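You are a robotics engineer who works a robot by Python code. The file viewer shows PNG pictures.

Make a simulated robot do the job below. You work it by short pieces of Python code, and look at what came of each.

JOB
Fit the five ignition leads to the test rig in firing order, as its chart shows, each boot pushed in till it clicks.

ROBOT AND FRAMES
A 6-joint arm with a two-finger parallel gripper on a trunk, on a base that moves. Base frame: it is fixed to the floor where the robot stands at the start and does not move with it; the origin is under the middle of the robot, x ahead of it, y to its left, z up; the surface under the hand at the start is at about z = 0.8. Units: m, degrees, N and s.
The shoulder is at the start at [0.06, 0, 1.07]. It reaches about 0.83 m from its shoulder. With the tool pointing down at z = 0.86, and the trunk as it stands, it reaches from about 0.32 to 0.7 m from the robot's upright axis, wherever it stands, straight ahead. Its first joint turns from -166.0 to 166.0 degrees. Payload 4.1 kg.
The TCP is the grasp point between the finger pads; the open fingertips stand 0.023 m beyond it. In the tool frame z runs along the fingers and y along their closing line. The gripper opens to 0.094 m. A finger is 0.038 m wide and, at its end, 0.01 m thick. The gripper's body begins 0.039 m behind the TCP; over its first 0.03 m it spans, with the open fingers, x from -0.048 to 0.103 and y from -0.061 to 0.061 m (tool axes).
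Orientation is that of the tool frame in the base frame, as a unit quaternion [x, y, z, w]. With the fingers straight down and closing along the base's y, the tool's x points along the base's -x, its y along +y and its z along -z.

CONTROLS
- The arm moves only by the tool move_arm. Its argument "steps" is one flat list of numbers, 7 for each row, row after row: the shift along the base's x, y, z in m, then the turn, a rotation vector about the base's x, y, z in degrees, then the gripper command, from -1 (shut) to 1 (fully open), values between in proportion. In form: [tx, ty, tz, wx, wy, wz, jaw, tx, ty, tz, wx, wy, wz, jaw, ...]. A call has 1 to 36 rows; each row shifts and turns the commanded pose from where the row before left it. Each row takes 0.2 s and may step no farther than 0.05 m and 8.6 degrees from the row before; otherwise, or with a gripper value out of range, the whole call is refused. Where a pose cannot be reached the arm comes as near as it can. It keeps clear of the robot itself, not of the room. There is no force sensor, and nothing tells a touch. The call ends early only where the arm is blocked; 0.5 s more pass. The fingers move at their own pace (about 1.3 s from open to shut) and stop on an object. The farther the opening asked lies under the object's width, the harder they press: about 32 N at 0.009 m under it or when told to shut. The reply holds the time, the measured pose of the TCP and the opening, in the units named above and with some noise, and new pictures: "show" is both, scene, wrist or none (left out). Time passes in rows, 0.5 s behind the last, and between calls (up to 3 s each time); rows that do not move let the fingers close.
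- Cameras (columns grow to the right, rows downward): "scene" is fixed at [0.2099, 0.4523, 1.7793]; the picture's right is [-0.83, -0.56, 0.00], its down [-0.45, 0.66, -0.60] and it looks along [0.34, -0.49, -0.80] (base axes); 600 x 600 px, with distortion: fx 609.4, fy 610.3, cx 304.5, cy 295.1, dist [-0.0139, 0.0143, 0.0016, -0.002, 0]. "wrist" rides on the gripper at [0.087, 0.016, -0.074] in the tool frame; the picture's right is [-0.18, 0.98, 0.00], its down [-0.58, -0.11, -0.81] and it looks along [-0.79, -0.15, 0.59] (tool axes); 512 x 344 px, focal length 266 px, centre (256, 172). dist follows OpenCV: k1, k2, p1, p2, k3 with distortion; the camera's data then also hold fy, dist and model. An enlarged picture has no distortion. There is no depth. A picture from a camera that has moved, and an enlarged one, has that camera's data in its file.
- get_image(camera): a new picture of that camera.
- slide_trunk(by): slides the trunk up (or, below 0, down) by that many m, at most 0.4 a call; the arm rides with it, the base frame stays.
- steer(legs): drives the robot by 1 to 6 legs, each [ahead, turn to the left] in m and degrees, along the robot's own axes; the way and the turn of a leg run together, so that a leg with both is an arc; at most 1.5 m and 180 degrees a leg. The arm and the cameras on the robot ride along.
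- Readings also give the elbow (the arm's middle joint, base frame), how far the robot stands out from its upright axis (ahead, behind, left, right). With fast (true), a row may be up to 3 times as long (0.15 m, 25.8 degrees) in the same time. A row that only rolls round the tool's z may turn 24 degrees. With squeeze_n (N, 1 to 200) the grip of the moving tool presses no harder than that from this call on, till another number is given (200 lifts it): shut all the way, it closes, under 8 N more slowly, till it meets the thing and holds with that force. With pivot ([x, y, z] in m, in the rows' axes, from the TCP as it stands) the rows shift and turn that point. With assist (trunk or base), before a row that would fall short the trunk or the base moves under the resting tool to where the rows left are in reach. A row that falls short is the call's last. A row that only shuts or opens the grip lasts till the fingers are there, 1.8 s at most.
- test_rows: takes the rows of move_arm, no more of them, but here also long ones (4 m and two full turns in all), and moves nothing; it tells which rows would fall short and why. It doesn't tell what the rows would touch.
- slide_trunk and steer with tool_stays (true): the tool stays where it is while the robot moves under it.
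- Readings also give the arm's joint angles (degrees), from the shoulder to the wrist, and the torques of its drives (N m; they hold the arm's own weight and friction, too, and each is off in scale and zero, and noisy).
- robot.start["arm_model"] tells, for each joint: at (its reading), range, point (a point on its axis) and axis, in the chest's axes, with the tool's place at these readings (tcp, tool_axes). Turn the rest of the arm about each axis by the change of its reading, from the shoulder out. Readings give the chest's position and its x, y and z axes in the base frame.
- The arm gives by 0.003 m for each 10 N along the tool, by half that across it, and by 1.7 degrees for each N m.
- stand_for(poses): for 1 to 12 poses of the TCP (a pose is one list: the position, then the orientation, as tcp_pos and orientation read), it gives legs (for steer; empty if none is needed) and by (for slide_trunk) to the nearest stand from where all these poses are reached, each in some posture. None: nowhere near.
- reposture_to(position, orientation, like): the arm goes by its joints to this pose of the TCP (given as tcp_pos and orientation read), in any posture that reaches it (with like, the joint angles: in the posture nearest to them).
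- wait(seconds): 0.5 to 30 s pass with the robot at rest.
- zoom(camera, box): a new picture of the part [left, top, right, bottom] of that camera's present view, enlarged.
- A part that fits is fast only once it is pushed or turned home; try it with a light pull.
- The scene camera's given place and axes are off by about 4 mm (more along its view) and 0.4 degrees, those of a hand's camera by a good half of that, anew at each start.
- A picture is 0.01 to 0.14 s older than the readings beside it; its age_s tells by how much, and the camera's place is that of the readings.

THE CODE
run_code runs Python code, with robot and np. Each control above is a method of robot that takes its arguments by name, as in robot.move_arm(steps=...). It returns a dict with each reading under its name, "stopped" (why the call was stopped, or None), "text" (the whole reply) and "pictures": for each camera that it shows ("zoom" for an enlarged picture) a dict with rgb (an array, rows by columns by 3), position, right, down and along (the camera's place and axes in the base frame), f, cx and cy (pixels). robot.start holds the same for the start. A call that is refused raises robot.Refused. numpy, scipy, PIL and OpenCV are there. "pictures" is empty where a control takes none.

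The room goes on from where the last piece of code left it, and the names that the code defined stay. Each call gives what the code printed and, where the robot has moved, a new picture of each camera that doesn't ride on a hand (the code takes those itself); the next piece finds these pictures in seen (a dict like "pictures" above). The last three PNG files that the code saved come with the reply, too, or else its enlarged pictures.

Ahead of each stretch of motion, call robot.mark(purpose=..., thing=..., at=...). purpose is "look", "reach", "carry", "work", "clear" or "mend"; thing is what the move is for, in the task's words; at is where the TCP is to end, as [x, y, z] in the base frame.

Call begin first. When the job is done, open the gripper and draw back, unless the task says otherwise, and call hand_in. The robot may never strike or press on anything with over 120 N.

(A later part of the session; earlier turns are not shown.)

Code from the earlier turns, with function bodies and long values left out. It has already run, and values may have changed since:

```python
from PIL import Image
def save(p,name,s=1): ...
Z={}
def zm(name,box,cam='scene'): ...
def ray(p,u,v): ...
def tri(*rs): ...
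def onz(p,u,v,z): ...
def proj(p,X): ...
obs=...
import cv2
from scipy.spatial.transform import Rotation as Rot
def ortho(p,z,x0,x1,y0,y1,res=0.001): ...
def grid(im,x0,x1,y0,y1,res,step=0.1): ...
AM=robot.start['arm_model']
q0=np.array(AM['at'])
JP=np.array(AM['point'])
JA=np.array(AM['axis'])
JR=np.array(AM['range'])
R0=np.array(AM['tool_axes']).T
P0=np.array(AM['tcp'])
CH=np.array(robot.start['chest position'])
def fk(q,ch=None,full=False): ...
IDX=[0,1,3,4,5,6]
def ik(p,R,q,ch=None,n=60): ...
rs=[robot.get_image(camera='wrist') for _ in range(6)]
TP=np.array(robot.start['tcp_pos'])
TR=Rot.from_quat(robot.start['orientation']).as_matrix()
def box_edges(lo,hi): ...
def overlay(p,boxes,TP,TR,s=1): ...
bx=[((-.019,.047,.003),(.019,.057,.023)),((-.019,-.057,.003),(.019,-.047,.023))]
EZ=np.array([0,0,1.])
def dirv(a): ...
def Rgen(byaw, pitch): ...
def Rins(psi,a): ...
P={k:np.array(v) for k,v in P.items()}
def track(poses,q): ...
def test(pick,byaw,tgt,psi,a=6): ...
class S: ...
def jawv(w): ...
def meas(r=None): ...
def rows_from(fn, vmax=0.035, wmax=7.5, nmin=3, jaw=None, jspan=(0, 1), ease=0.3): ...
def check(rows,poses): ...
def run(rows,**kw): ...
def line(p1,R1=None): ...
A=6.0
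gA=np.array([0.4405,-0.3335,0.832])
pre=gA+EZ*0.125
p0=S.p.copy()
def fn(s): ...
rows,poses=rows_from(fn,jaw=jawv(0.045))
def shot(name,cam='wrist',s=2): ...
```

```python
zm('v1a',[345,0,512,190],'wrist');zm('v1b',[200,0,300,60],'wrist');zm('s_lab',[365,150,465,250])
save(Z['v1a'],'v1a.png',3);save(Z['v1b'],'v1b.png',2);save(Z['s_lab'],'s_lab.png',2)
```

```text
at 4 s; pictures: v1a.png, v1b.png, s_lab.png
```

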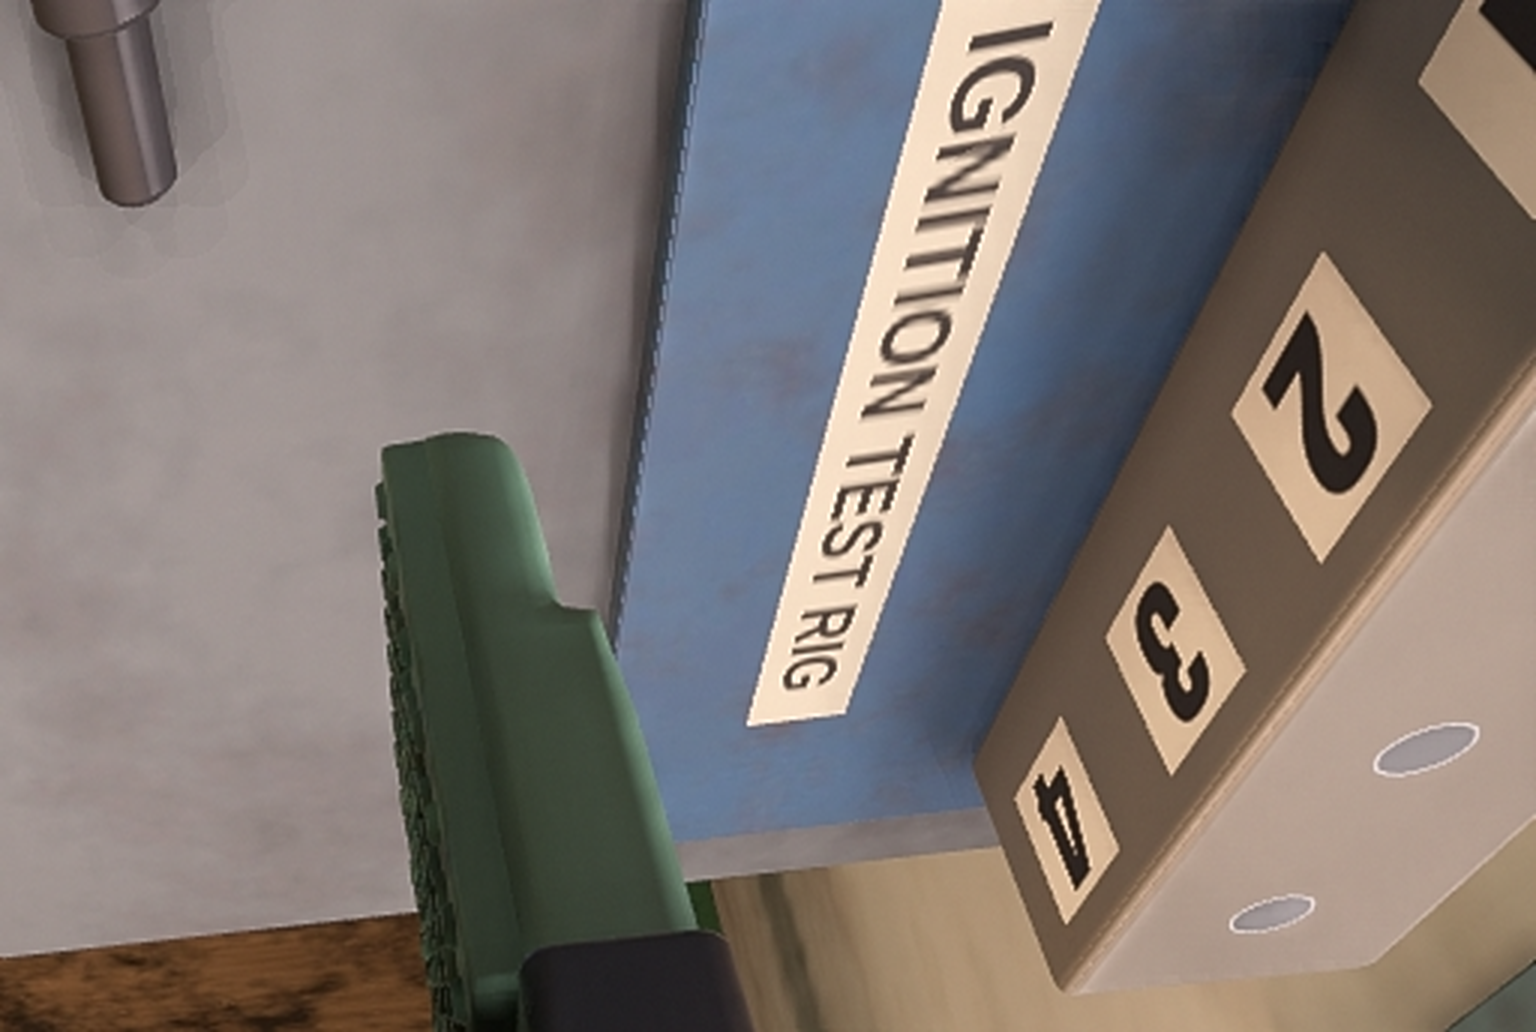

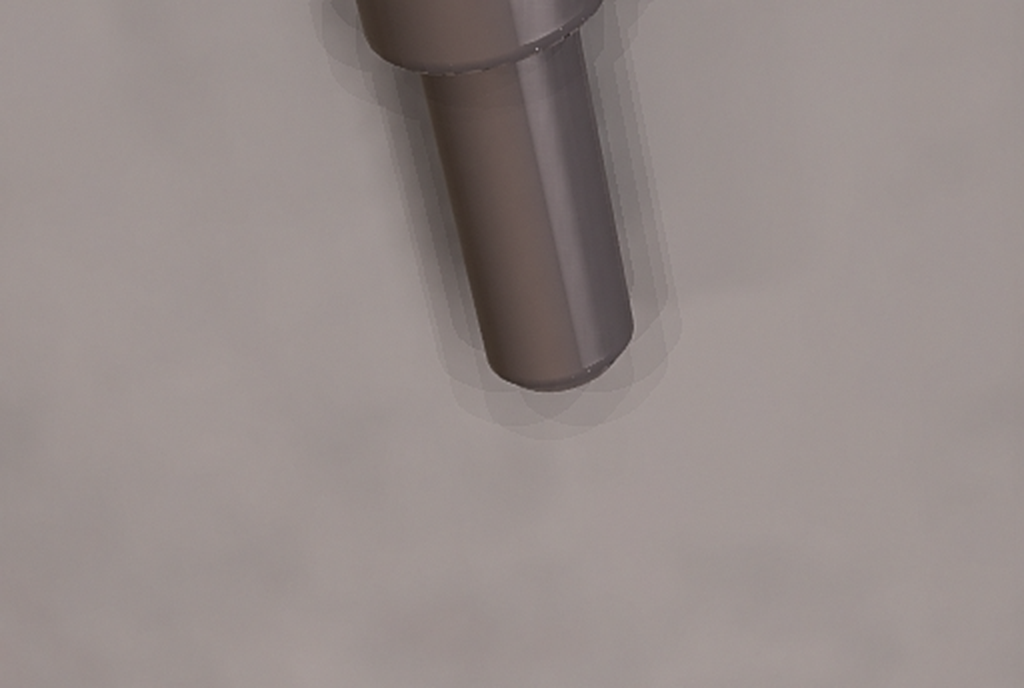

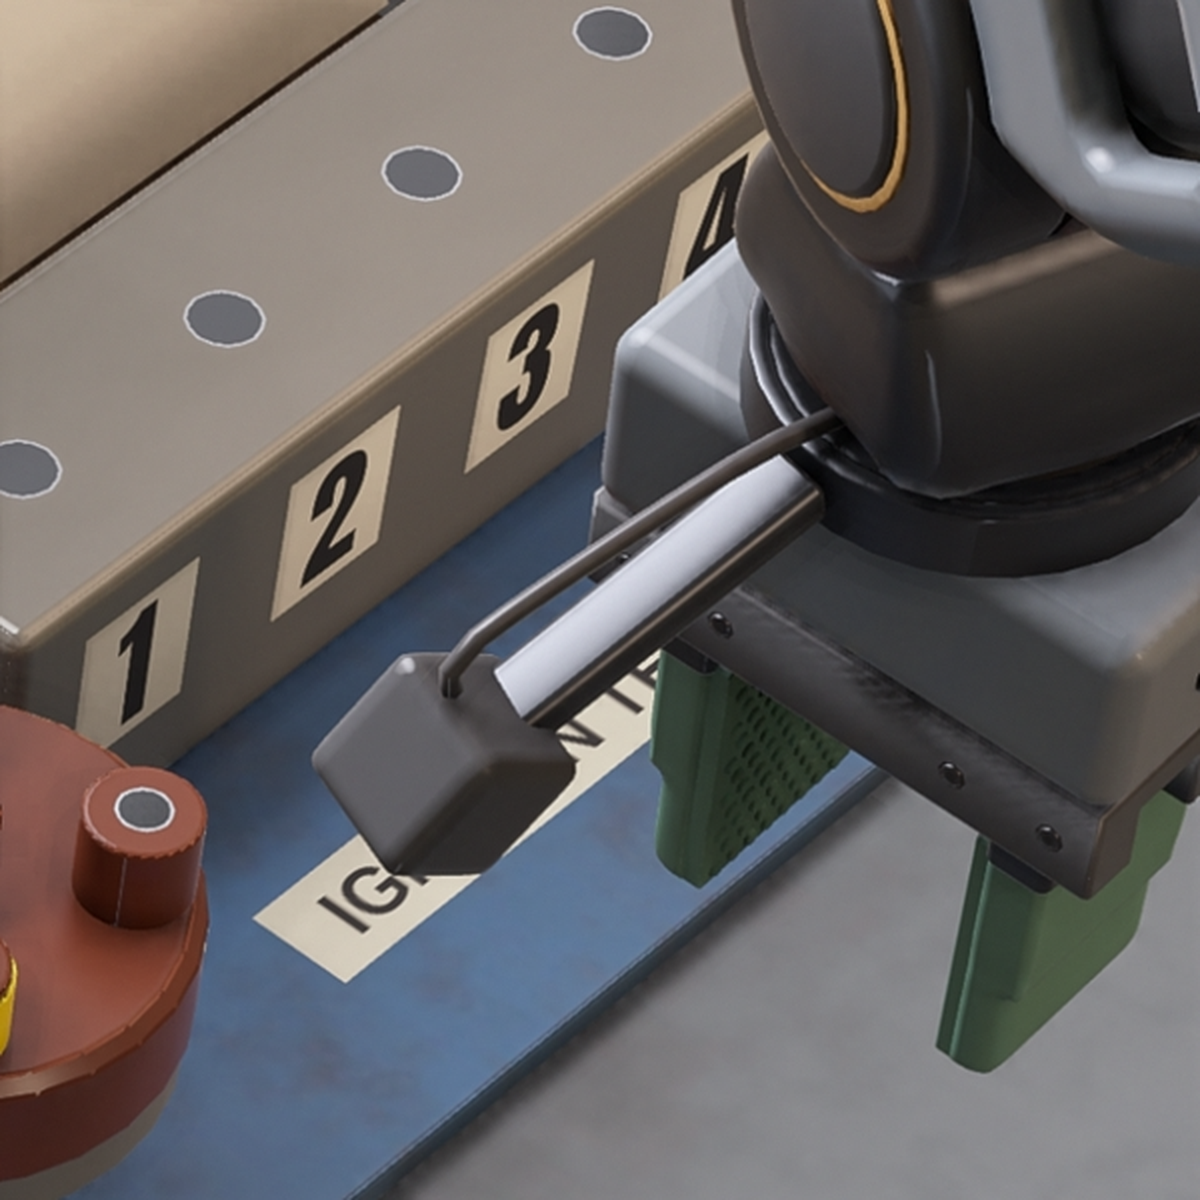

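```python
from scipy.optimize import least_squares
from scipy.ndimage import map_coordinates, gaussian_filter
def projN(p,X):
    d=np.array(X)-p['position']; a=d@p['along']
    return np.stack([p['cx']+p['f']*(d@p['right'])/a,p['cy']+p['f']*(d@p['down'])/a],-1)
def samp(g,uv): return map_coordinates(g,[uv[...,1]-.5,uv[...,0]-.5],order=1,mode='nearest')
def ring(p,u,v,z,r0,angs=None,w=0.25,verbose=False):
    g=gaussian_filter(p['rgb'].astype(float).min(2),0.6)
    c=onz(p,u,v,z);r=r0
    th=np.radians(np.arange(0,360,6) if angs is None else angs);D=np.stack([np.cos(th),np.sin(th),0*th],-1)
    for it in range(4):
        rr=np.linspace(r*(1-w),r*(1+w),61)
        I=samp(g,projN(p,c+D[:,None,:]*rr[None,:,None]))
        k=I.argmax(1);con=I.max(1)-np.maximum(I[:,0],I[:,-1]);ok=(k>2)&(k<58)&(con>5)
        pts=(c+D*rr[k][:,None])[ok,:2]
        s=least_squares(lambda x:(np.linalg.norm(pts-x[:2],axis=1)-x[2])*1000,[c[0],c[1],r],loss='soft_l1',f_scale=0.1)
        c=np.r_[s.x[:2],z];r=s.x[2]
    uv=projN(p,c)
    if verbose: print('ring',uv.round(2),'r',round(r*1000,2),'n',ok.sum(),'rms',np.std(s.fun).round(3))
    return uv
def corner(p,u,v,win=4):
    g=cv2.cvtColor(p['rgb'],cv2.COLOR_RGB2GRAY)
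    c=cv2.cornerSubPix(g,np.array([[[u-.5,v-.5]]],np.float32),(win,win),(-1,-1),(3,50,0.01))[0,0]+.5
    return c if np.linalg.norm(c-[u,v])<2.0 else np.array([u,v])
OBS=[]  # (picture name, point name, uv, sigma px)
VIEW={} # picture name -> ('scene',None) or ('wrist',view id)
for n in ['t1','t2','l1','l2','l3','t3','s_lab','g1','g2']: VIEW[n]=('scene','v0')
VIEW['s_lab']=('scene','v1')
for n in ['w1','w2','w3','g3']: VIEW[n]=('wrist','v0')
for n in ['v1','v1a','v1b']: VIEW[n]=('wrist','v1')
TOOL={'v0':(TP.copy(),TR.copy()),'v1':meas()}
def addring(n,k,u,v):
    r0=0.0067 if k[0]=='W' else 0.0043
    OBS.append((n,k,ring(Z[n],u,v,P[k][2],r0,verbose=True),0.4))
for k in ['T1','T2','T3','T4','TC','CO','W1','W4']:
    for n,u,v in obs[k]: print(k,n,end=' ');addring(n,k,u,v)
addring('t2','W2',261,248);addring('t2','W3',360,175);addring('v1a','W3',1427/3,750/3);addring('v1a','W4',1272/3,914/3)
def addc(n,k,u,v,s=1,sig=0.7,ref=True):
    OBS.append((n,k,corner(Z[n],u/s,v/s) if ref else np.array([u/s,v/s]),sig))
# number labels: corners BL,BR,TR,TL as read upright
lab={'t2':{'2':[(284,401),(338,359),(350,291),(294,333)],'3':[(381,325),(433,285),(446,218),(393,258)],'4':[(477,253),(526,215),(542,148),(491,186)],'1':[None,(241,436),(249,368),(192,411)]},
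'w2':{'4':[(156,175),(116,175),(100,215),(151,215)],'1':[(441,175),(390,175),(382,215),(436,215)]}}
lab['w2']['4']=[(168,175),(118,175),(100,215),(151,215)]
for n in lab:
    for d,cs in lab[n].items():
        for i,c in enumerate(cs):
            if c: addc(n,'L%s_%d'%(d,i),*c)
for d,cs in {'2':[(1324,250),(1231,413),(1321,565),(1433,405)],'3':[(1168,526),(1104,638),(1171,776),(1246,669)],'4':[(1061,715),(1013,799),(1067,925),(1119,847)]}.items():
    for i,c in enumerate(cs): addc('v1a','L%s_%d'%(d,i),*c,s=3)
addc('v1a','L1_1',1418,81,3)
addc('v1a','LR_1',747,726,3);addc('v1a','LR_2',845,714,3)
addc('w2','LR_1',105,74);addc('w2','LR_2',121,107);addc('w2','LR_0',402,75);addc('w2','LR_3',411,107)
addc('t2','LR_0',323,581);addc('t2','LR_3',276,549);addc('t2','LR_2',570,317)
addc('l3','bolt',351,181,ref=False,sig=1.5);addc('w1','bolt',470,14.5,ref=False,sig=1.5)
# rail screws (tool points): +y outer, +y inner, -y inner, -y outer
for k,(u,v) in {'#a':(792,451.5),'#b':(638.5,463.5),'#c':(312.5,489),'#d':(194,498)}.items(): addc('v1',k,u,v,2,0.4,False)
for k,(u,v) in {'#b':(720,624),'#c':(951,773),'#d':(1048,837)}.items(): addc('s_lab',k,u,v,2,1.0,False)
CAL={'scene':np.zeros(6),'wrist':np.zeros(6)};VD={};PT={}
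def corr(p,c,vd=None):
    Rm=np.array([p['right'],p['down'],p['along']]).T
    U,_,Vt=np.linalg.svd(Rm);Rm=U@Vt
    pos=p['position']+Rm@c[:3];Rn=Rm@Rot.from_rotvec(c[3:]).as_matrix()
    if vd is not None:
        t0,d=vd;dR=Rot.from_rotvec(d[3:]).as_matrix();pos=t0+d[:3]+dR@(pos-t0);Rn=dR@Rn
    o=dict(p);o.update(position=pos,right=Rn[:,0],down=Rn[:,1],along=Rn[:,2]);return o
def cam(n):
    k,v=VIEW[n]
    return corr(Z[n],CAL[k],(TOOL[v][0],VD[v]) if k=='wrist' and v in VD else None)
def BA(show=True):
    from collections import Counter
    cnt=Counter(o[1] for o in OBS);ob=[o for o in OBS if cnt[o[1]]>1]
    names=sorted({o[1] for o in ob});views=sorted({VIEW[o[0]][1] for o in ob if VIEW[o[0]][0]=='wrist' or o[1][0]=='#'})
    for k in names:
        if k not in PT:
            if k[0]=='#': PT[k]=np.array([0.025,{'a':.04,'b':.02,'c':-.02,'d':-.04}[k[1]],-0.047])
            else: PT[k]=tri(*[ray(cam(o[0]),*o[2]) for o in ob if o[1]==k])[0]
    x0=np.r_[CAL['scene'],CAL['wrist'],np.concatenate([VD.get(v,np.zeros(6)) for v in views]),np.concatenate([PT[k] for k in names])]
    nv=len(views);pics=sorted({o[0] for o in ob})
    def unpack(x):
        CAL['scene']=x[:6];CAL['wrist']=x[6:12]
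        for i,v in enumerate(views):VD[v]=x[12+6*i:18+6*i]
        for i,k in enumerate(names):PT[k]=x[12+6*nv+3*i:15+6*nv+3*i]
    def res(x):
        unpack(x);C={n:cam(n) for n in pics};r=[]
        for n,k,uv,sg in ob:
            X=PT[k]
            if k[0]=='#':
                v=VIEW[n][1];t,R=TOOL[v];d=VD[v];X=t+d[:3]+Rot.from_rotvec(d[3:]).as_matrix()@R@X
            r+=list((projN(C[n],X)-uv)/sg)
        r+=list(x[:3]/0.004)+list(x[3:6]/0.007)+list(x[6:9]/0.0025)+list(x[9:12]/0.0045)
        for v in views:r+=list(VD[v][:3]/0.0003)+list(VD[v][3:]/0.0012)
        if '#a' in names:
            a,b,c,d=[PT['#'+i] for i in 'abcd']
            r+=list(np.r_[a-d*[1,-1,1],b-c*[1,-1,1],(a-b)[[0,2]]]/0.0001)
        zs=[PT[k][2] for k in ['T1','T2','T3','T4','TC']];r+=list((np.array(zs)-np.mean(zs))/0.0001)
        zs=[PT[k][2] for k in ['W1','W2','W3','W4'] if k in names];r+=list((np.array(zs)-np.mean(zs))/0.0001)
        return np.array(r)
    s=least_squares(res,x0,loss='soft_l1',f_scale=1.5,x_scale=0.001,max_nfev=40);rr=res(s.x)
    cov=np.linalg.pinv(s.jac.T@s.jac);sd=np.sqrt(np.diag(cov))
    if show:
        print('scene',(CAL['scene'][:3]*1000).round(1),np.degrees(CAL['scene'][3:]).round(2),'wrist',(CAL['wrist'][:3]*1000).round(2),np.degrees(CAL['wrist'][3:]).round(2),'sd',(sd[6:9]*1000).round(2))
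        print('rms',np.sqrt(np.mean(rr[:2*len(ob)]**2)).round(2),'bad',[(o[0],o[1],rr[2*i:2*i+2].round(1)) for i,o in enumerate(ob) if np.abs(rr[2*i:2*i+2]).max()>3])
        for v in views[-4:]:print(v,(VD[v][:3]*1000).round(2),np.degrees(VD[v][3:]).round(2))
        for i,k in enumerate(names):
            if k[0]!='L' or k[1]=='R':print(k,PT[k],(sd[12+6*nv+3*i:15+6*nv+3*i]*1000).round(2))
BA()
```

```text
T1 t1 ring [424.28 240.68] r 4.62 n 60 rms 0.099
T1 w1 ring [193.15 191.26] r 4.5 n 60 rms 0.121
T2 t1 ring [522.54 164.65] r 4.63 n 60 rms 0.085
T2 w1 ring [ 77.65 191.26] r 4.5 n 60 rms 0.108
T3 t1 ring [316.19 163.27] r 4.63 n 60 rms 0.095
T3 w1 ring [198.38 270.66] r 4.51 n 60 rms 0.106
T4 t1 ring [414.58  89.75] r 4.63 n 60 rms 0.097
T4 w1 ring [ 92.63 270.64] r 4.49 n 60 rms 0.107
TC t1 ring [419.35 163.99] r 4.63 n 60 rms 0.097
TC w1 ring [140.74 232.73] r 4.49 n 60 rms 0.137
CO t1 ring [ 96.5  290.72] r 4.61 n 60 rms 0.088
CO w1 ring [395.51 286.9 ] r 4.5 n 60 rms 0.124
W1 t2 ring [159.49 323.8 ] r 7.04 n 60 rms 0.125
W1 w2 ring [416.51 263.51] r 6.98 n 9 rms 0.224
W4 t2 ring [456.   105.75] r 7.06 n 60 rms 0.125
W4 w2 ring [144.54 263.36] r 6.92 n 60 rms 0.201
ring [261.82 248.63] r 7.05 n 60 rms 0.124
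ring [360.55 175.8 ] r 7.06 n 60 rms 0.133
ring [475.23 249.99] r 6.55 n 60 rms 0.182
ring [423.89 304.86] r 6.58 n 60 rms 0.248
scene [ -7.8   7.5 -10.4] [-0.24  0.22 -0.16] wrist [ 1.73 -3.17 -2.75] [ 0.05 -0.3   0.21] sd [0.89 2.95 2.08]
rms 1.71 bad [('t2', 'L2_0', array([4.2, 1.4])), ('t2', 'L2_2', array([0.3, 8.4])), ('t2', 'L3_3', array([0.2, 4.2])), ('v1a', 'L2_1', array([-6.5, -2.6])), ('v1a', 'L2_3', array([14.2,  0.9]))]
v0 [-0.11 -0.18  0.09] [-0.02 -0.   -0.05]
v1 [ 0.2  -0.11 -0.12] [-0.   -0.02  0.08]
#b [ 0.0258  0.022  -0.0457] [1.2  0.86 3.5 ]
#c [ 0.0258 -0.0214 -0.0457] [0.92 0.8  3.47]
#d [ 0.0259 -0.0393 -0.0458] [0.84 0.82 3.47]
CO [ 0.65   -0.193   0.8929] [1.86 1.52 4.01]
LR_0 [ 0.5488 -0.3847  0.8011] [1.32 1.64 4.23]
LR_1 [ 0.5146 -0.552   0.803 ] [1.49 2.15 4.07]
LR_2 [ 0.5377 -0.5596  0.8006] [1.62 2.59 4.24]
LR_3 [ 0.5706 -0.3889  0.8012] [1.43 1.72 4.23]
T1 [ 0.5732 -0.2718  0.8934] [1.34 1.2  3.92]
T2 [ 0.5638 -0.3197  0.8934] [1.31 1.27 3.92]
T3 [ 0.6211 -0.2812  0.8934] [1.61 1.4  3.92]
T4 [ 0.6117 -0.3292  0.8934] [1.58 1.46 3.92]
TC [ 0.5924 -0.3005  0.8934] [1.45 1.32 3.92]
W1 [ 0.6342 -0.401   0.8693] [1.65 1.71 3.89]
W3 [ 0.6129 -0.5108  0.8693] [1.79 2.11 3.89]
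W4 [ 0.6021 -0.5656  0.8693] [1.89 2.36 3.89]
bolt [ 0.5748 -0.1453  0.8009] [1.7  1.4  4.47]
at 4 s; pictures: none, as the robot has not moved
```

```python
def showobs(n,s=2,name=None):
    im=cv2.resize(Z[n]['rgb'],None,fx=s,fy=s,interpolation=cv2.INTER_CUBIC);C=cam(n)
    for m,k,uv,sg in OBS:
        if m==n:
            cv2.drawMarker(im,tuple((uv*s).astype(int)),(255,0,0),cv2.MARKER_TILTED_CROSS,8)
            if k in PT and k[0]!='#': cv2.drawMarker(im,tuple((projN(C,PT[k])*s).astype(int)),(0,255,0),cv2.MARKER_CROSS,8)
    Image.fromarray(im).save(name or n+'_o.png')
showobs('t2');showobs('v1a',3);showobs('w2',3)
for k in sorted(PT):
    if k[0]=='L':print(k,PT[k])
```

```text
L1_1 [ 0.6025 -0.4132  0.8211]
L1_2 [ 0.6015 -0.4109  0.8578]
L1_3 [ 0.606  -0.3784  0.8605]
L2_0 [ 0.5934 -0.4315  0.8284]
L2_1 [ 0.5981 -0.4838  0.8054]
L2_2 [ 0.5868 -0.4574  0.8636]
L2_3 [ 0.5916 -0.4234  0.8701]
L3_0 [ 0.5884 -0.4972  0.8175]
L3_1 [ 0.5793 -0.5199  0.8246]
L3_2 [ 0.5796 -0.5198  0.8589]
L3_3 [ 0.5839 -0.4865  0.8607]
L4_0 [ 0.5754 -0.5474  0.8223]
L4_1 [ 0.5695 -0.5775  0.8224]
L4_2 [ 0.5687 -0.5741  0.8593]
L4_3 [ 0.5745 -0.5442  0.8592]
LR_0 [ 0.5488 -0.3847  0.8011]
LR_1 [ 0.5146 -0.552   0.803 ]
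LR_2 [ 0.5377 -0.5596  0.8006]
LR_3 [ 0.5706 -0.3889  0.8012]
at 4 s; pictures: t2_o.png, v1a_o.png, w2_o.png
```

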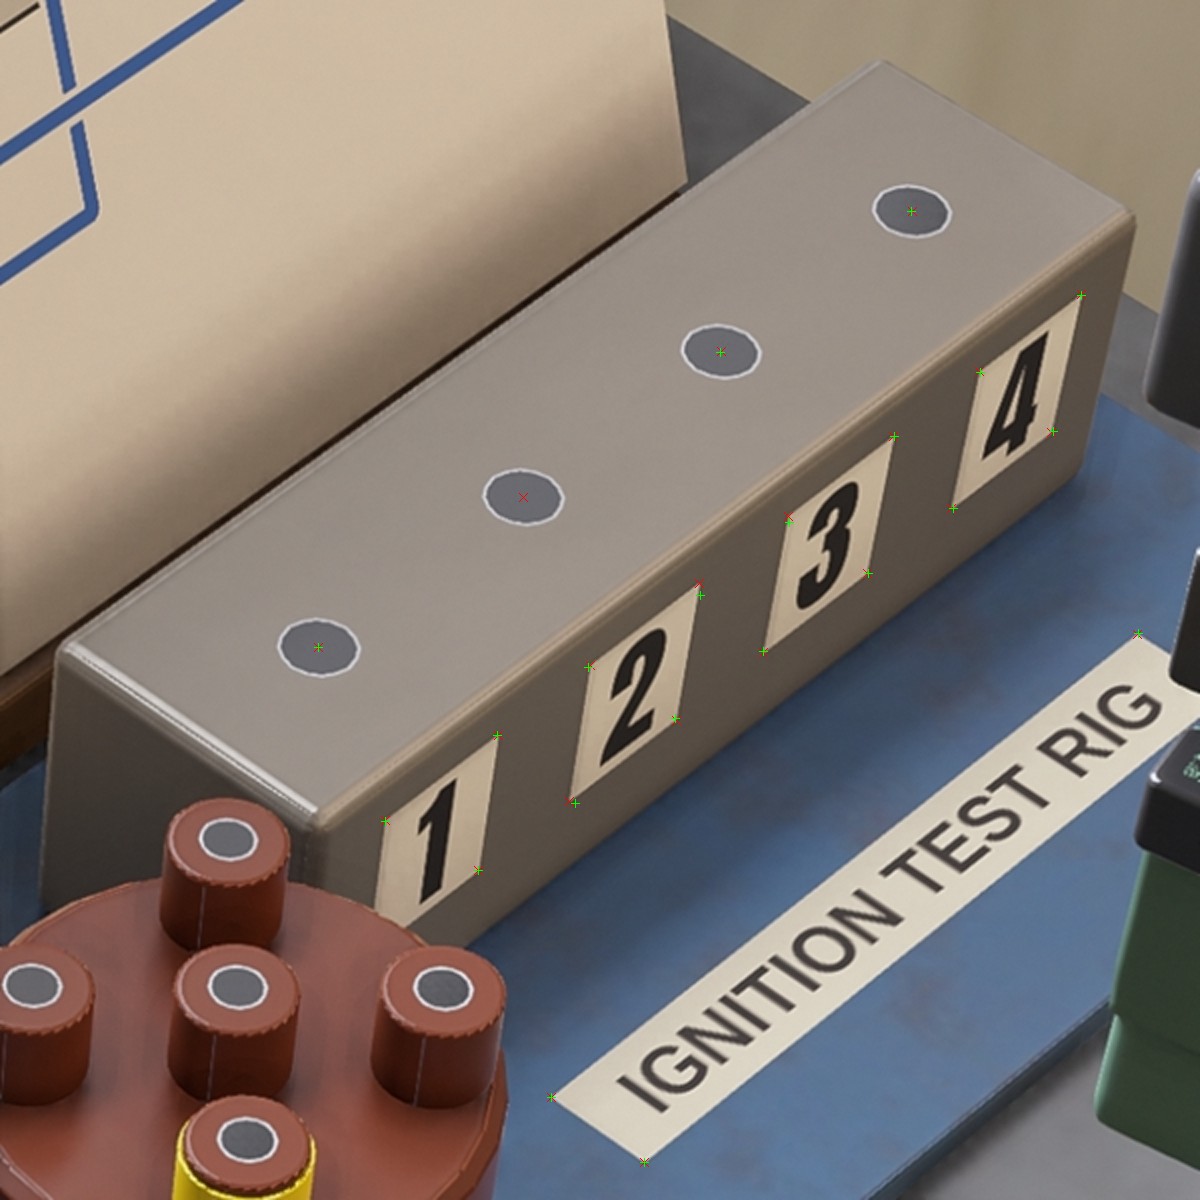

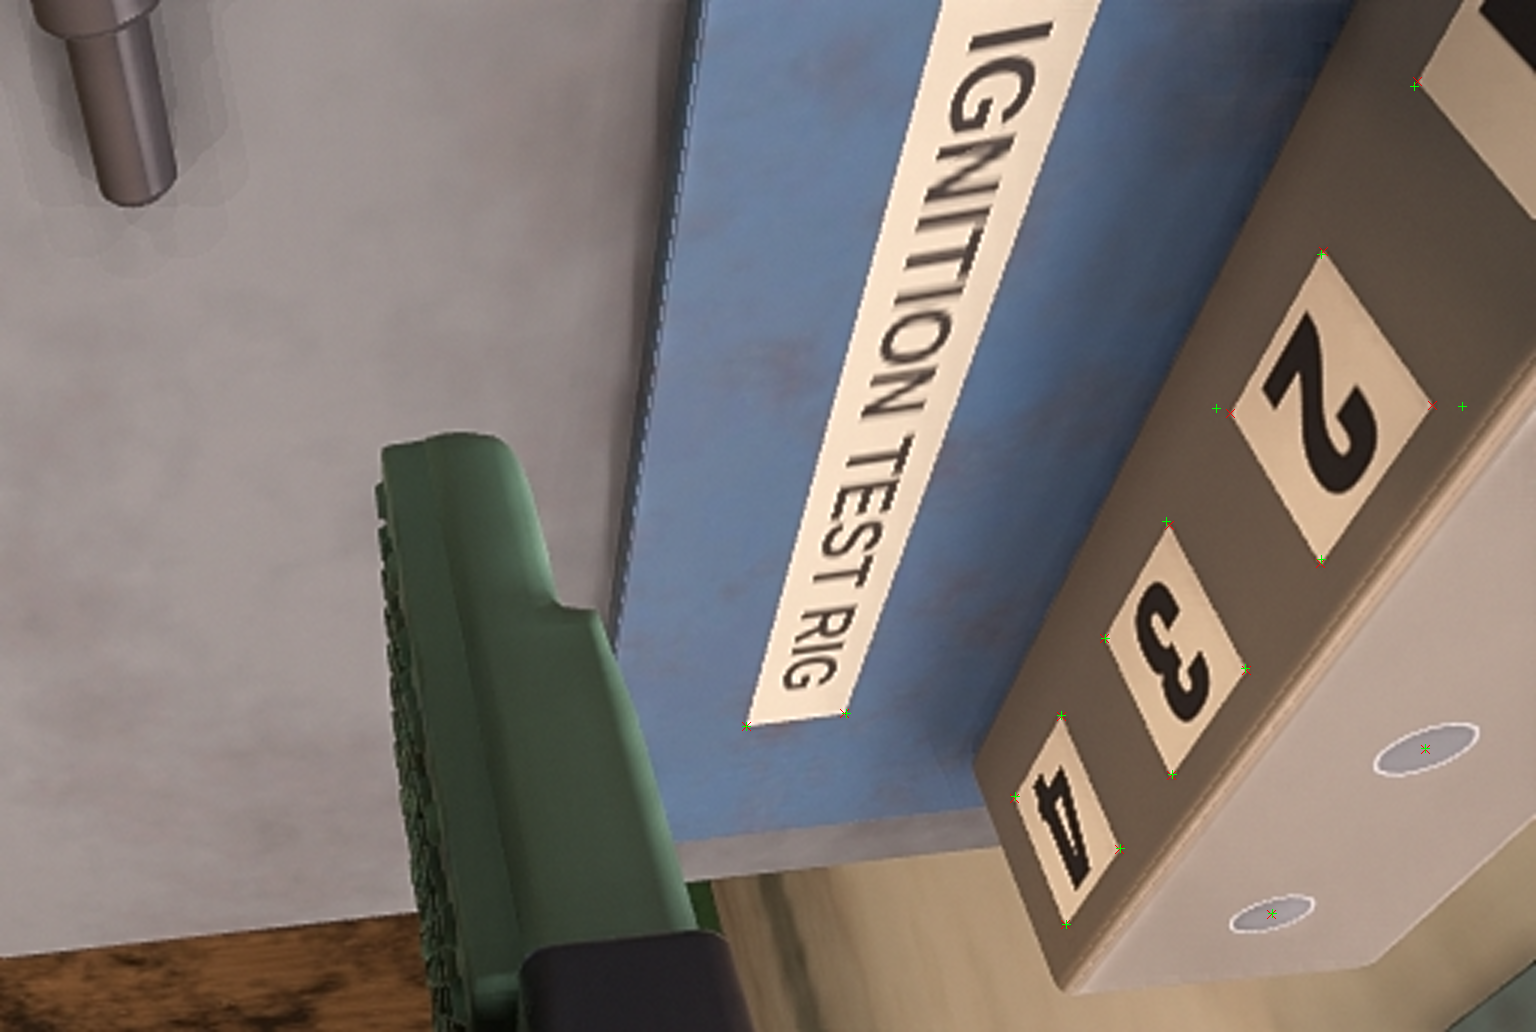

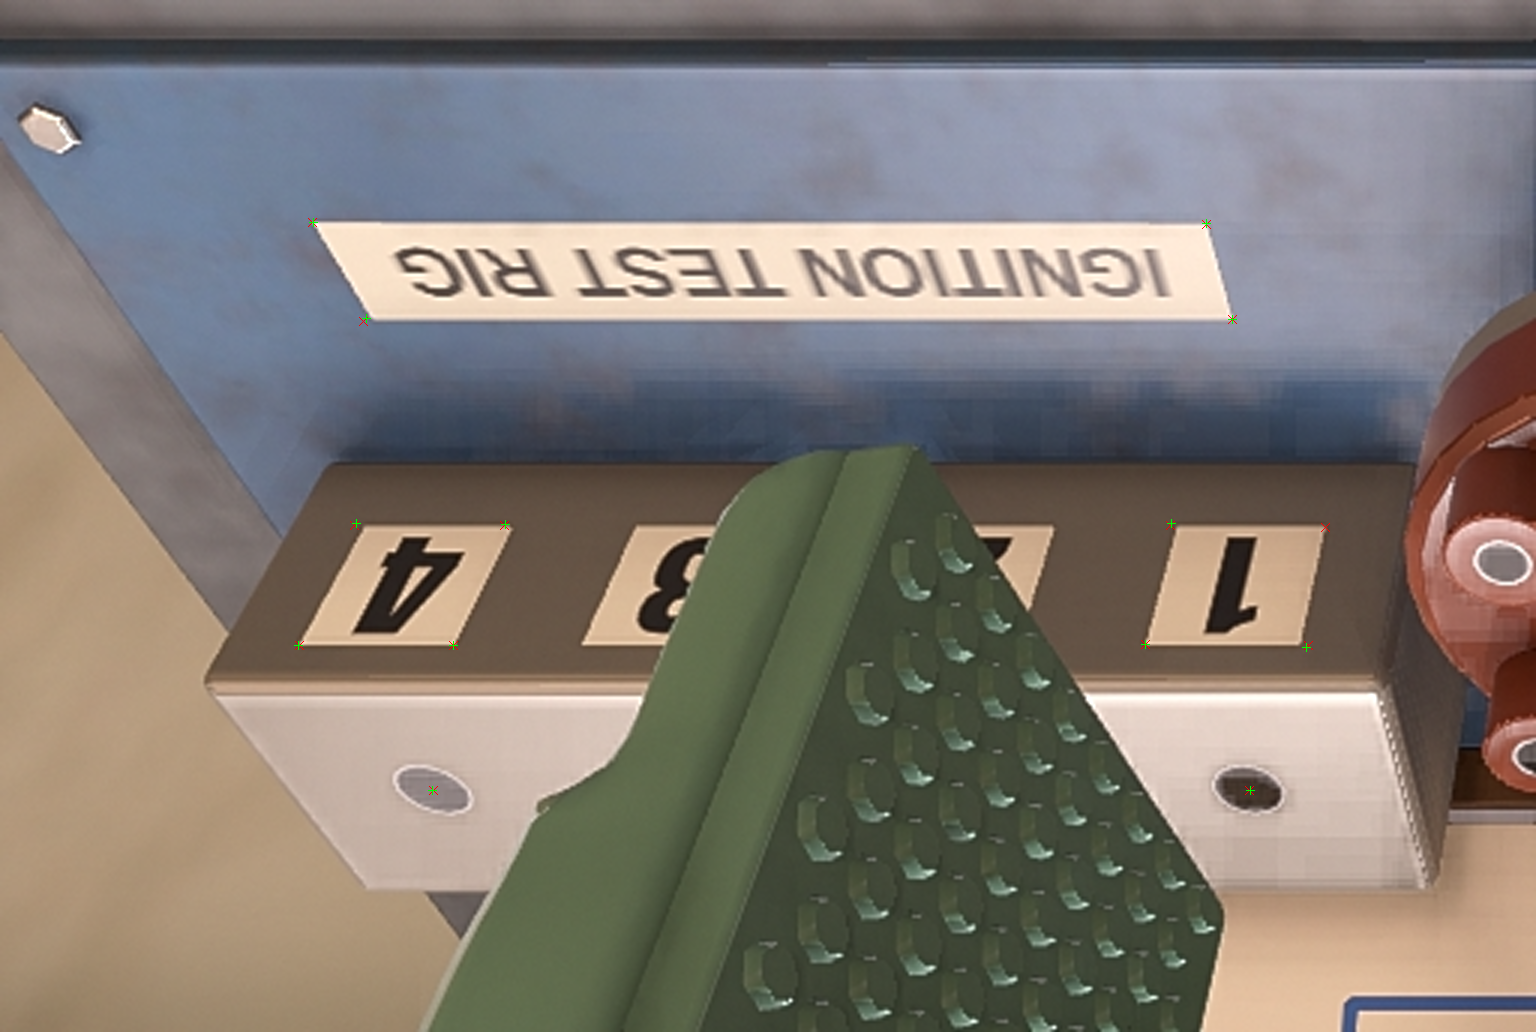

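```python
def edgeline(g,a,b,w=3.0,t0=0.15,t1=0.85):
    a=np.array(a,float);b=np.array(b,float);d=(b-a)/np.linalg.norm(b-a);n=np.array([-d[1],d[0]])
    ts=np.linspace(t0,t1,25);off=np.linspace(-w,w,61)
    Pn=a+(b-a)*ts[:,None]
    I=samp(g,Pn[:,None,:]+off[None,:,None]*n);G=np.abs(np.gradient(I,axis=1))
    k=G.argmax(1);pts=[]
    for i in range(len(ts)):
        m=(np.abs(off-off[k[i]])<1.0);ww=G[i,m]**2
        pts.append((off[m]*ww).sum()/ww.sum())
    s=least_squares(lambda x:x[0]+x[1]*ts-np.array(pts),[np.median(pts),0],loss='soft_l1',f_scale=0.15).x
    A_=a+n*s[0];B_=b+n*(s[0]+s[1]);return np.cross(np.r_[A_,1],np.r_[B_,1])
def quad(n,cs,s=1,spans=None):
    g=gaussian_filter(Z[n]['rgb'].astype(float)[...,0],0.5);cs=np.array(cs,float)/s
    for it in range(2):
        L=[edgeline(g,cs[i],cs[(i+1)%4],2.5 if it==0 else 1.5,*(spans[i] if spans and spans[i] else (0.15,0.85))) for i in range(4)]
        cs=np.array([(lambda x:x[:2]/x[2])(np.cross(L[i-1],L[i])) for i in range(4)])
    return cs
OBS[:]=[o for o in OBS if o[1][0]!='L' and not (o[0]=='w2' and o[1]=='W1')]
OBS.append(('w2','W1',np.array([1248,789])/3,0.7))
for k in [k for k in PT if k[0]=='L']: del PT[k]
def addquad(n,d,cs,s=1,use=(0,1,2,3),spans=None,sig=0.4):
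    c=quad(n,cs,s,spans)
    for i in use: OBS.append((n,'L%s_%d'%(d,i),c[i],sig))
for d in '234': addquad('t2',d,lab['t2'][d])
addquad('w2','4',[(511,527),(361,527),(299,645),(453,645)],3);addquad('w2','1',[(1326,527),(1178,527),(1146,645),(1302,645)],3)
addquad('w2','R',[(1206,224),(313,222),(371,320),(1232,320)],3)
addquad('t2','R',[(323,581),(609,341),(570,317),(276,549)],use=(0,2,3),spans=[(0.1,0.75),(0.72,0.95),None,None])
addquad('t2','1',[(184,478),(239,436),(249,368),(192,411)],use=(1,2,3),spans=[(0.6,0.95),None,None,(0.1,0.6)])
for d,cs in {'2':[(1324,250),(1231,413),(1321,565),(1433,405)],'3':[(1168,526),(1104,638),(1171,776),(1246,669)],'4':[(1061,715),(1013,799),(1067,925),(1119,847)]}.items(): addquad('v1a',d,cs,3)
addc('v1a','LR_1',747,726,3,ref=False);addc('v1a','LR_2',845,714,3,ref=False);addc('v1a','L1_1',1418,81,3,ref=False)
def gn(res,x0,it=12,c=2.0,h=1e-6):
    x=x0.copy()
    for _ in range(it):
        r=res(x);J=np.array([(res(x+h*e)-r)/h for e in np.eye(len(x))]).T
        w=1/np.sqrt(1+(r/c)**2) if _>0 else np.ones_like(r);w=np.sqrt(w)
        dx=np.linalg.lstsq(J*w[:,None],-r*w,rcond=None)[0];x+=dx
        if np.abs(dx).max()<2e-6 and _>1:break
    o=S();o.x=x;o.jac=J*w[:,None];return o
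import inspect
_ls=least_squares
def BA(show=True):
    from collections import Counter
    cnt=Counter(o[1] for o in OBS);ob=[o for o in OBS if cnt[o[1]]>1 or o[1] in('#a','W2')]
    names=sorted({o[1] for o in ob});views=sorted({VIEW[o[0]][1] for o in ob if VIEW[o[0]][0]=='wrist' or o[1][0]=='#'},key=lambda v:int(v[1:]))
    for k in names:
        if k not in PT:
            if k[0]=='#': PT[k]=np.array([0.025,{'a':.04,'b':.02,'c':-.02,'d':-.04}[k[1]],-0.047])
            elif k in P: PT[k]=P[k].copy()
            else: PT[k]=tri(*[ray(cam(o[0]),*o[2]) for o in ob if o[1]==k])[0]
    x0=np.r_[CAL['scene'],CAL['wrist'],np.concatenate([VD.get(v,np.zeros(6)) for v in views]),np.concatenate([PT[k] for k in names])]
    nv=len(views);pics=sorted({o[0] for o in ob})
    grp={n:[i for i,o in enumerate(ob) if o[0]==n] for n in pics};UV=np.array([o[2] for o in ob]);SG=np.array([o[3] for o in ob])
    def unpack(x):
        CAL['scene']=x[:6];CAL['wrist']=x[6:12]
        for i,v in enumerate(views):VD[v]=x[12+6*i:18+6*i]
        for i,k in enumerate(names):PT[k]=x[12+6*nv+3*i:15+6*nv+3*i]
    def res(x):
        unpack(x);E=np.zeros((len(ob),2))
        for n,ii in grp.items():
            Xs=[]
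            for i in ii:
                k=ob[i][1];X=PT[k]
                if k[0]=='#':
                    v=VIEW[n][1];t,R=TOOL[v];d=VD[v];y=R@X;X=t+d[:3]+y+np.cross(d[3:],y)
                Xs.append(X)
            E[ii]=(projN(cam(n),np.array(Xs))-UV[ii])/SG[ii,None]
        r=list(E.ravel())
        r+=list(x[:3]/[0.004,0.004,0.007])+list(x[3:6]/0.007)+list(x[6:9]/[0.0022,0.0022,0.0035])+list(x[9:12]/0.0045)
        for v in views:r+=list(VD[v][:3]/0.0003)+list(VD[v][3:]/0.0012)
        a,b,c,d=[PT['#'+i] for i in 'abcd']
        r+=list(np.r_[a-d*[1,-1,1],b-c*[1,-1,1],(a-b)[[0,2]]]/0.0001)
        zs=[PT[k][2] for k in ['T1','T2','T3','T4','TC']];r+=list((np.array(zs)-np.mean(zs))/0.0001)
        zs=[PT[k][2] for k in ['W1','W2','W3','W4']];r+=list((np.array(zs)-np.mean(zs))/0.0001)
        for grp_ in (['LR_0','LR_1','LR_2','LR_3'],['L1_2','L2_2','L3_2','L4_2','L1_3','L2_3','L3_3','L4_3']):
            zs=[PT[k][2] for k in grp_ if k in names];r+=list((np.array(zs)-np.mean(zs))/0.0002)
        return np.array(r)
    s=gn(res,x0);rr=res(s.x)
    cov=np.linalg.pinv(s.jac.T@s.jac);sd=np.sqrt(np.diag(cov))
    if show:
        print('scene',(CAL['scene'][:3]*1000).round(1),np.degrees(CAL['scene'][3:]).round(2),'wrist',(CAL['wrist'][:3]*1000).round(2),np.degrees(CAL['wrist'][3:]).round(2),'sd',(sd[6:9]*1000).round(2))
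        print('rms',np.sqrt(np.mean(rr[:2*len(ob)]**2)).round(2),'bad',[(o[0],o[1],rr[2*i:2*i+2].round(1)) for i,o in enumerate(ob) if np.abs(rr[2*i:2*i+2]).max()>3])
        for v in views[-4:]:print(v,(VD[v][:3]*1000).round(2),np.degrees(VD[v][3:]).round(2))
        for i,k in enumerate(names):
            if k[0]!='L' or k=='LR_0':print(k,PT[k],(sd[12+6*nv+3*i:15+6*nv+3*i]*1000).round(2))
BA()
```

```text
scene [0.1 1.9 2.1] [-0.34  0.02 -0.26] wrist [ 1.17 -0.13 -3.84] [ 0.13 -0.08  0.19] sd [0.3  1.89 1.38]
rms 0.18 bad []
v0 [ 0.02 -0.04  0.03] [-0.01 -0.   -0.03]
v1 [-0.01  0.04 -0.02] [ 0.01 -0.    0.02]
#a [ 0.0254  0.0392 -0.0489] [0.65 0.3  2.27]
#b [ 0.0254  0.0215 -0.0489] [0.65 0.17 2.27]
#c [ 0.0254 -0.0215 -0.0489] [0.65 0.18 2.27]
#d [ 0.0255 -0.0392 -0.0489] [0.64 0.29 2.27]
CO [ 0.6447 -0.1916  0.901 ] [1.01 0.96 2.59]
LR_0 [ 0.5459 -0.3805  0.8096] [0.66 0.96 2.66]
T1 [ 0.5697 -0.2695  0.9009] [0.68 0.78 2.52]
T2 [ 0.5606 -0.3166  0.9009] [0.65 0.82 2.52]
T3 [ 0.6167 -0.2786  0.9009] [0.82 0.89 2.52]
T4 [ 0.6077 -0.3257  0.9009] [0.79 0.93 2.52]
TC [ 0.5887 -0.2975  0.9009] [0.73 0.85 2.52]
W1 [ 0.6306 -0.3972  0.876 ] [0.87 1.12 2.57]
W2 [ 0.6201 -0.451   0.876 ] [0.89 1.22 2.57]
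W3 [ 0.6098 -0.5049  0.876 ] [0.94 1.33 2.56]
W4 [ 0.5994 -0.5587  0.876 ] [1.   1.44 2.56]
bolt [ 0.5706 -0.1448  0.8106] [1.08 1.   2.98]
at 4 s; pictures: none, as the robot has not moved
```

```python
zm('v1f',[150,80,260,190],'wrist');VIEW['v1f']=('wrist','v1');save(Z['v1f'],'v1f.png',3)
def toolcam(n):
    C=cam(n);t,R=TOOL[VIEW[n][1]];d=VD.get(VIEW[n][1],np.zeros(6));R=Rot.from_rotvec(d[3:]).as_matrix()@R;t=t+d[:3]
    o=dict(C);o.update(position=R.T@(C['position']-t),right=R.T@C['right'],down=R.T@C['down'],along=R.T@C['along']);return o
print(toolcam('w2')['position'],toolcam('v1f')['position'])
def ony(C,u,v,y):
    o,d=ray(C,u,v);return o+d*(y-o[1])/d[1]
for u,v in [(918,448),(1070,678),(1224,912)]: print(ony(toolcam('w2'),u/3,v/3,-0.0471))
for u,v in [(388,199),(438,303)]: print(ony(toolcam('v1'),u/2,v/2,-0.0453/2))
```

```text
[ 0.0894  0.0174 -0.0747] [ 0.0883  0.0176 -0.0758]
[ 0.0192 -0.0471  0.0219]
[ 0.0032 -0.0471  0.0219]
[-0.0169 -0.0471  0.0218]
[ 0.02   -0.0226  0.0186]
[-0.0165 -0.0226  0.0198]
at 4 s; pictures: v1f.png
```

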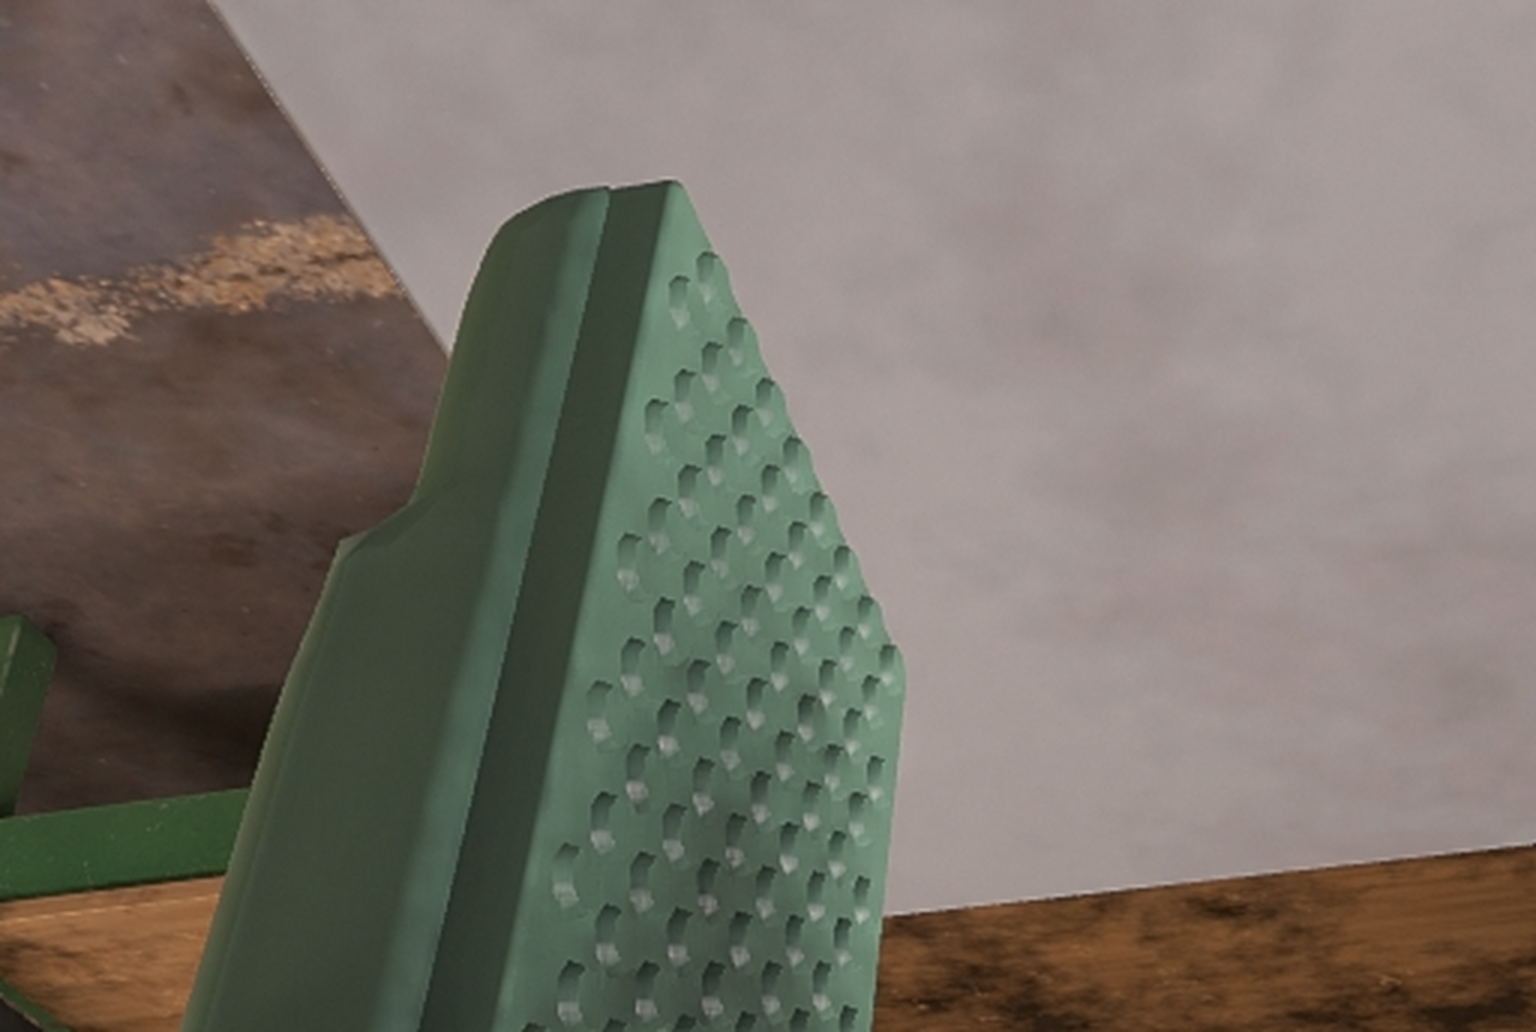

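```python
def mount(n):
    p=Z[n];t,R=TOOL[VIEW[n][1]];Rm=np.array([p['right'],p['down'],p['along']]).T
    return R.T@(p['position']-t),R.T@Rm
for n in ['w2','v1f']: print(*mount(n),sep='\n')
C0=toolcam('w2');C1=dict(C0);C1.update({k:Z['v1f'][k] for k in ['f','cx','cy']})
for a,b in [((917,447),(679,182)),((1225,915),(905,662))]:
    o0,d0=ray(C0,a[0]/3,a[1]/3);o1,d1=ray(C1,b[0]/3,b[1]/3)
    print(tri((o0+[0,0.0471,0],d0),(o1+[0,0.0453/2,0],d1)))
# table height from the boot nose: three views
Cs=cam('l1');Cw=cam('v1b')
print('nose tip',tri(ray(Cs,552,46),ray(Cw,562/2,345/2)))
```

```text
[ 0.0865  0.0157 -0.0726]
[[-0.1832 -0.5823 -0.7921]
 [ 0.983  -0.109  -0.1472]
 [-0.0005 -0.8055  0.5925]]
[ 0.0854  0.0159 -0.0736]
[[-0.1828 -0.5827 -0.7919]
 [ 0.9832 -0.108  -0.1474]
 [ 0.0003 -0.8055  0.5926]]
(array([ 0.0182, -0.0011,  0.0235]), [np.float64(5.07419296403608e-05), np.float64(5.0741929640338364e-05)])
(array([-0.0176, -0.0005,  0.0228]), [np.float64(0.0004694364641307078), np.float64(0.00046943646413069655)])
nose tip (array([ 0.4307, -0.3683,  0.8093]), [np.float64(0.00014229367561225143), np.float64(0.00014229367561242542)])
at 4 s; pictures: none, as the robot has not moved
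```

```python
for i in range(3):
    r=robot.wait(seconds=0.5);p=robot.get_image(camera='wrist')['pictures']['wrist']
    print(r['tcp_pos'],r['orientation'],r['grip_width'],r['joint angles'],r['chest position'],p['position'],p['along'],r['joint torques'])
print(Z['v1']['position'],Z['v1']['along'],S.last['tcp_pos'],S.last['orientation'],fk(np.array(S.last['joint angles']))[0])
```

```text
[0.4413, -0.3335, 0.9576] [0.77, 0.637, -0.04, 0.032] 0.0453 [39.4, 34.5, 0.0, 92.3, -6.7, 50.7, 65.4] [0.0014, 0.0002, 1.0698] [ 0.4744 -0.2457  1.0221] [-0.3048 -0.8053 -0.5085] [0.05, -21.03, 0.61, -6.16, -0.13, -0.11, 0.07]
[0.4413, -0.3335, 0.9576] [0.77, 0.637, -0.04, 0.032] 0.0453 [39.4, 34.5, 0.0, 92.3, -6.7, 50.7, 65.4] [0.0014, 0.0002, 1.0698] [ 0.4744 -0.2457  1.0221] [-0.3045 -0.8054 -0.5084] [0.16, -20.74, 0.85, -6.52, -0.14, -0.08, 0.11]
[0.4413, -0.3335, 0.9576] [0.77, 0.637, -0.04, 0.032] 0.0453 [39.4, 34.5, 0.0, 92.3, -6.7, 50.7, 65.4] [0.0014, 0.0002, 1.0698] [ 0.4744 -0.2457  1.0221] [-0.3045 -0.8054 -0.5085] [0.36, -20.76, 0.63, -6.23, -0.14, -0.09, 0.14]
[ 0.4746 -0.2457  1.022 ] [-0.3059 -0.8051 -0.5082] [0.4414, -0.3335, 0.9575] [0.77, 0.636, -0.04, 0.032] [ 0.4425 -0.3336  0.9577]
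at 5 s; pictures: scene
```

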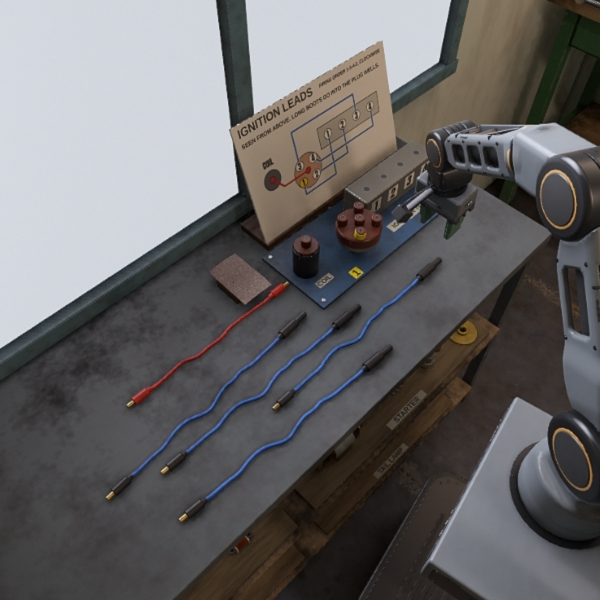

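```python
def silh(C,a,d,r,ts):
    # the two outline edges of a cylinder (axis a+t*d)
    w=C['position']-a;w=w-d*(w@d);L=np.linalg.norm(w);w=w/L;n=np.cross(d,w);c=r/L;s=np.sqrt(1-c*c)
    return [projN(C,a+np.outer(ts,d)+r*(c*w+sg*s*n)) for sg in (1,-1)]
def circ(C,a,d,r,n=48):
    e1=np.cross(d,[0.3,0.5,0.81]);e1/=np.linalg.norm(e1);e2=np.cross(d,e1);th=np.linspace(0,2*np.pi,n+1)
    return projN(C,a+r*(np.outer(np.cos(th),e1)+np.outer(np.sin(th),e2)))
BOOT={'long':[(0,0.025,0.0057),(0.025,0.065,0.0085)],'short':[(0,0.012,0.0037),(0.012,0.042,0.008)]}
def drawboot(n,tip,d,kind,s=2,name=None,extra=(),C=None,crop=None):
    C=cam(n) if C is None else C;im=cv2.resize(Z[n]['rgb'],None,fx=s,fy=s,interpolation=cv2.INTER_CUBIC)
    def pl(uv,col=(255,255,0)):cv2.polylines(im,[((uv*s-.5)*16).astype(np.int32)],False,col,1,cv2.LINE_AA,4)
    for t0,t1,r in BOOT[kind]:
        for e in silh(C,tip,-d,r,np.array([t0,t1])):pl(e)
        pl(circ(C,tip-d*t0,d,r));pl(circ(C,tip-d*t1,d,r))
    for c,dd,r in extra: pl(circ(C,c,dd,r),(0,255,0))
    if crop: im=im[crop[1]*s:crop[3]*s,crop[0]*s:crop[2]*s]
    Image.fromarray(im).save(name or n+'_b.png')
zm('sA',[385,235,485,335]);VIEW['sA']=('scene','v1')
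tipA=np.array([0.4307,-0.3688,0.8093]);dA=dirv(-100.8)
drawboot('sA',tipA,dA,'long',4,crop=(150,100,400,320));drawboot('v1b',tipA,dA,'long',3)
```

```text
at 5 s; pictures: sA.png, sA_b.png, v1b_b.png
```

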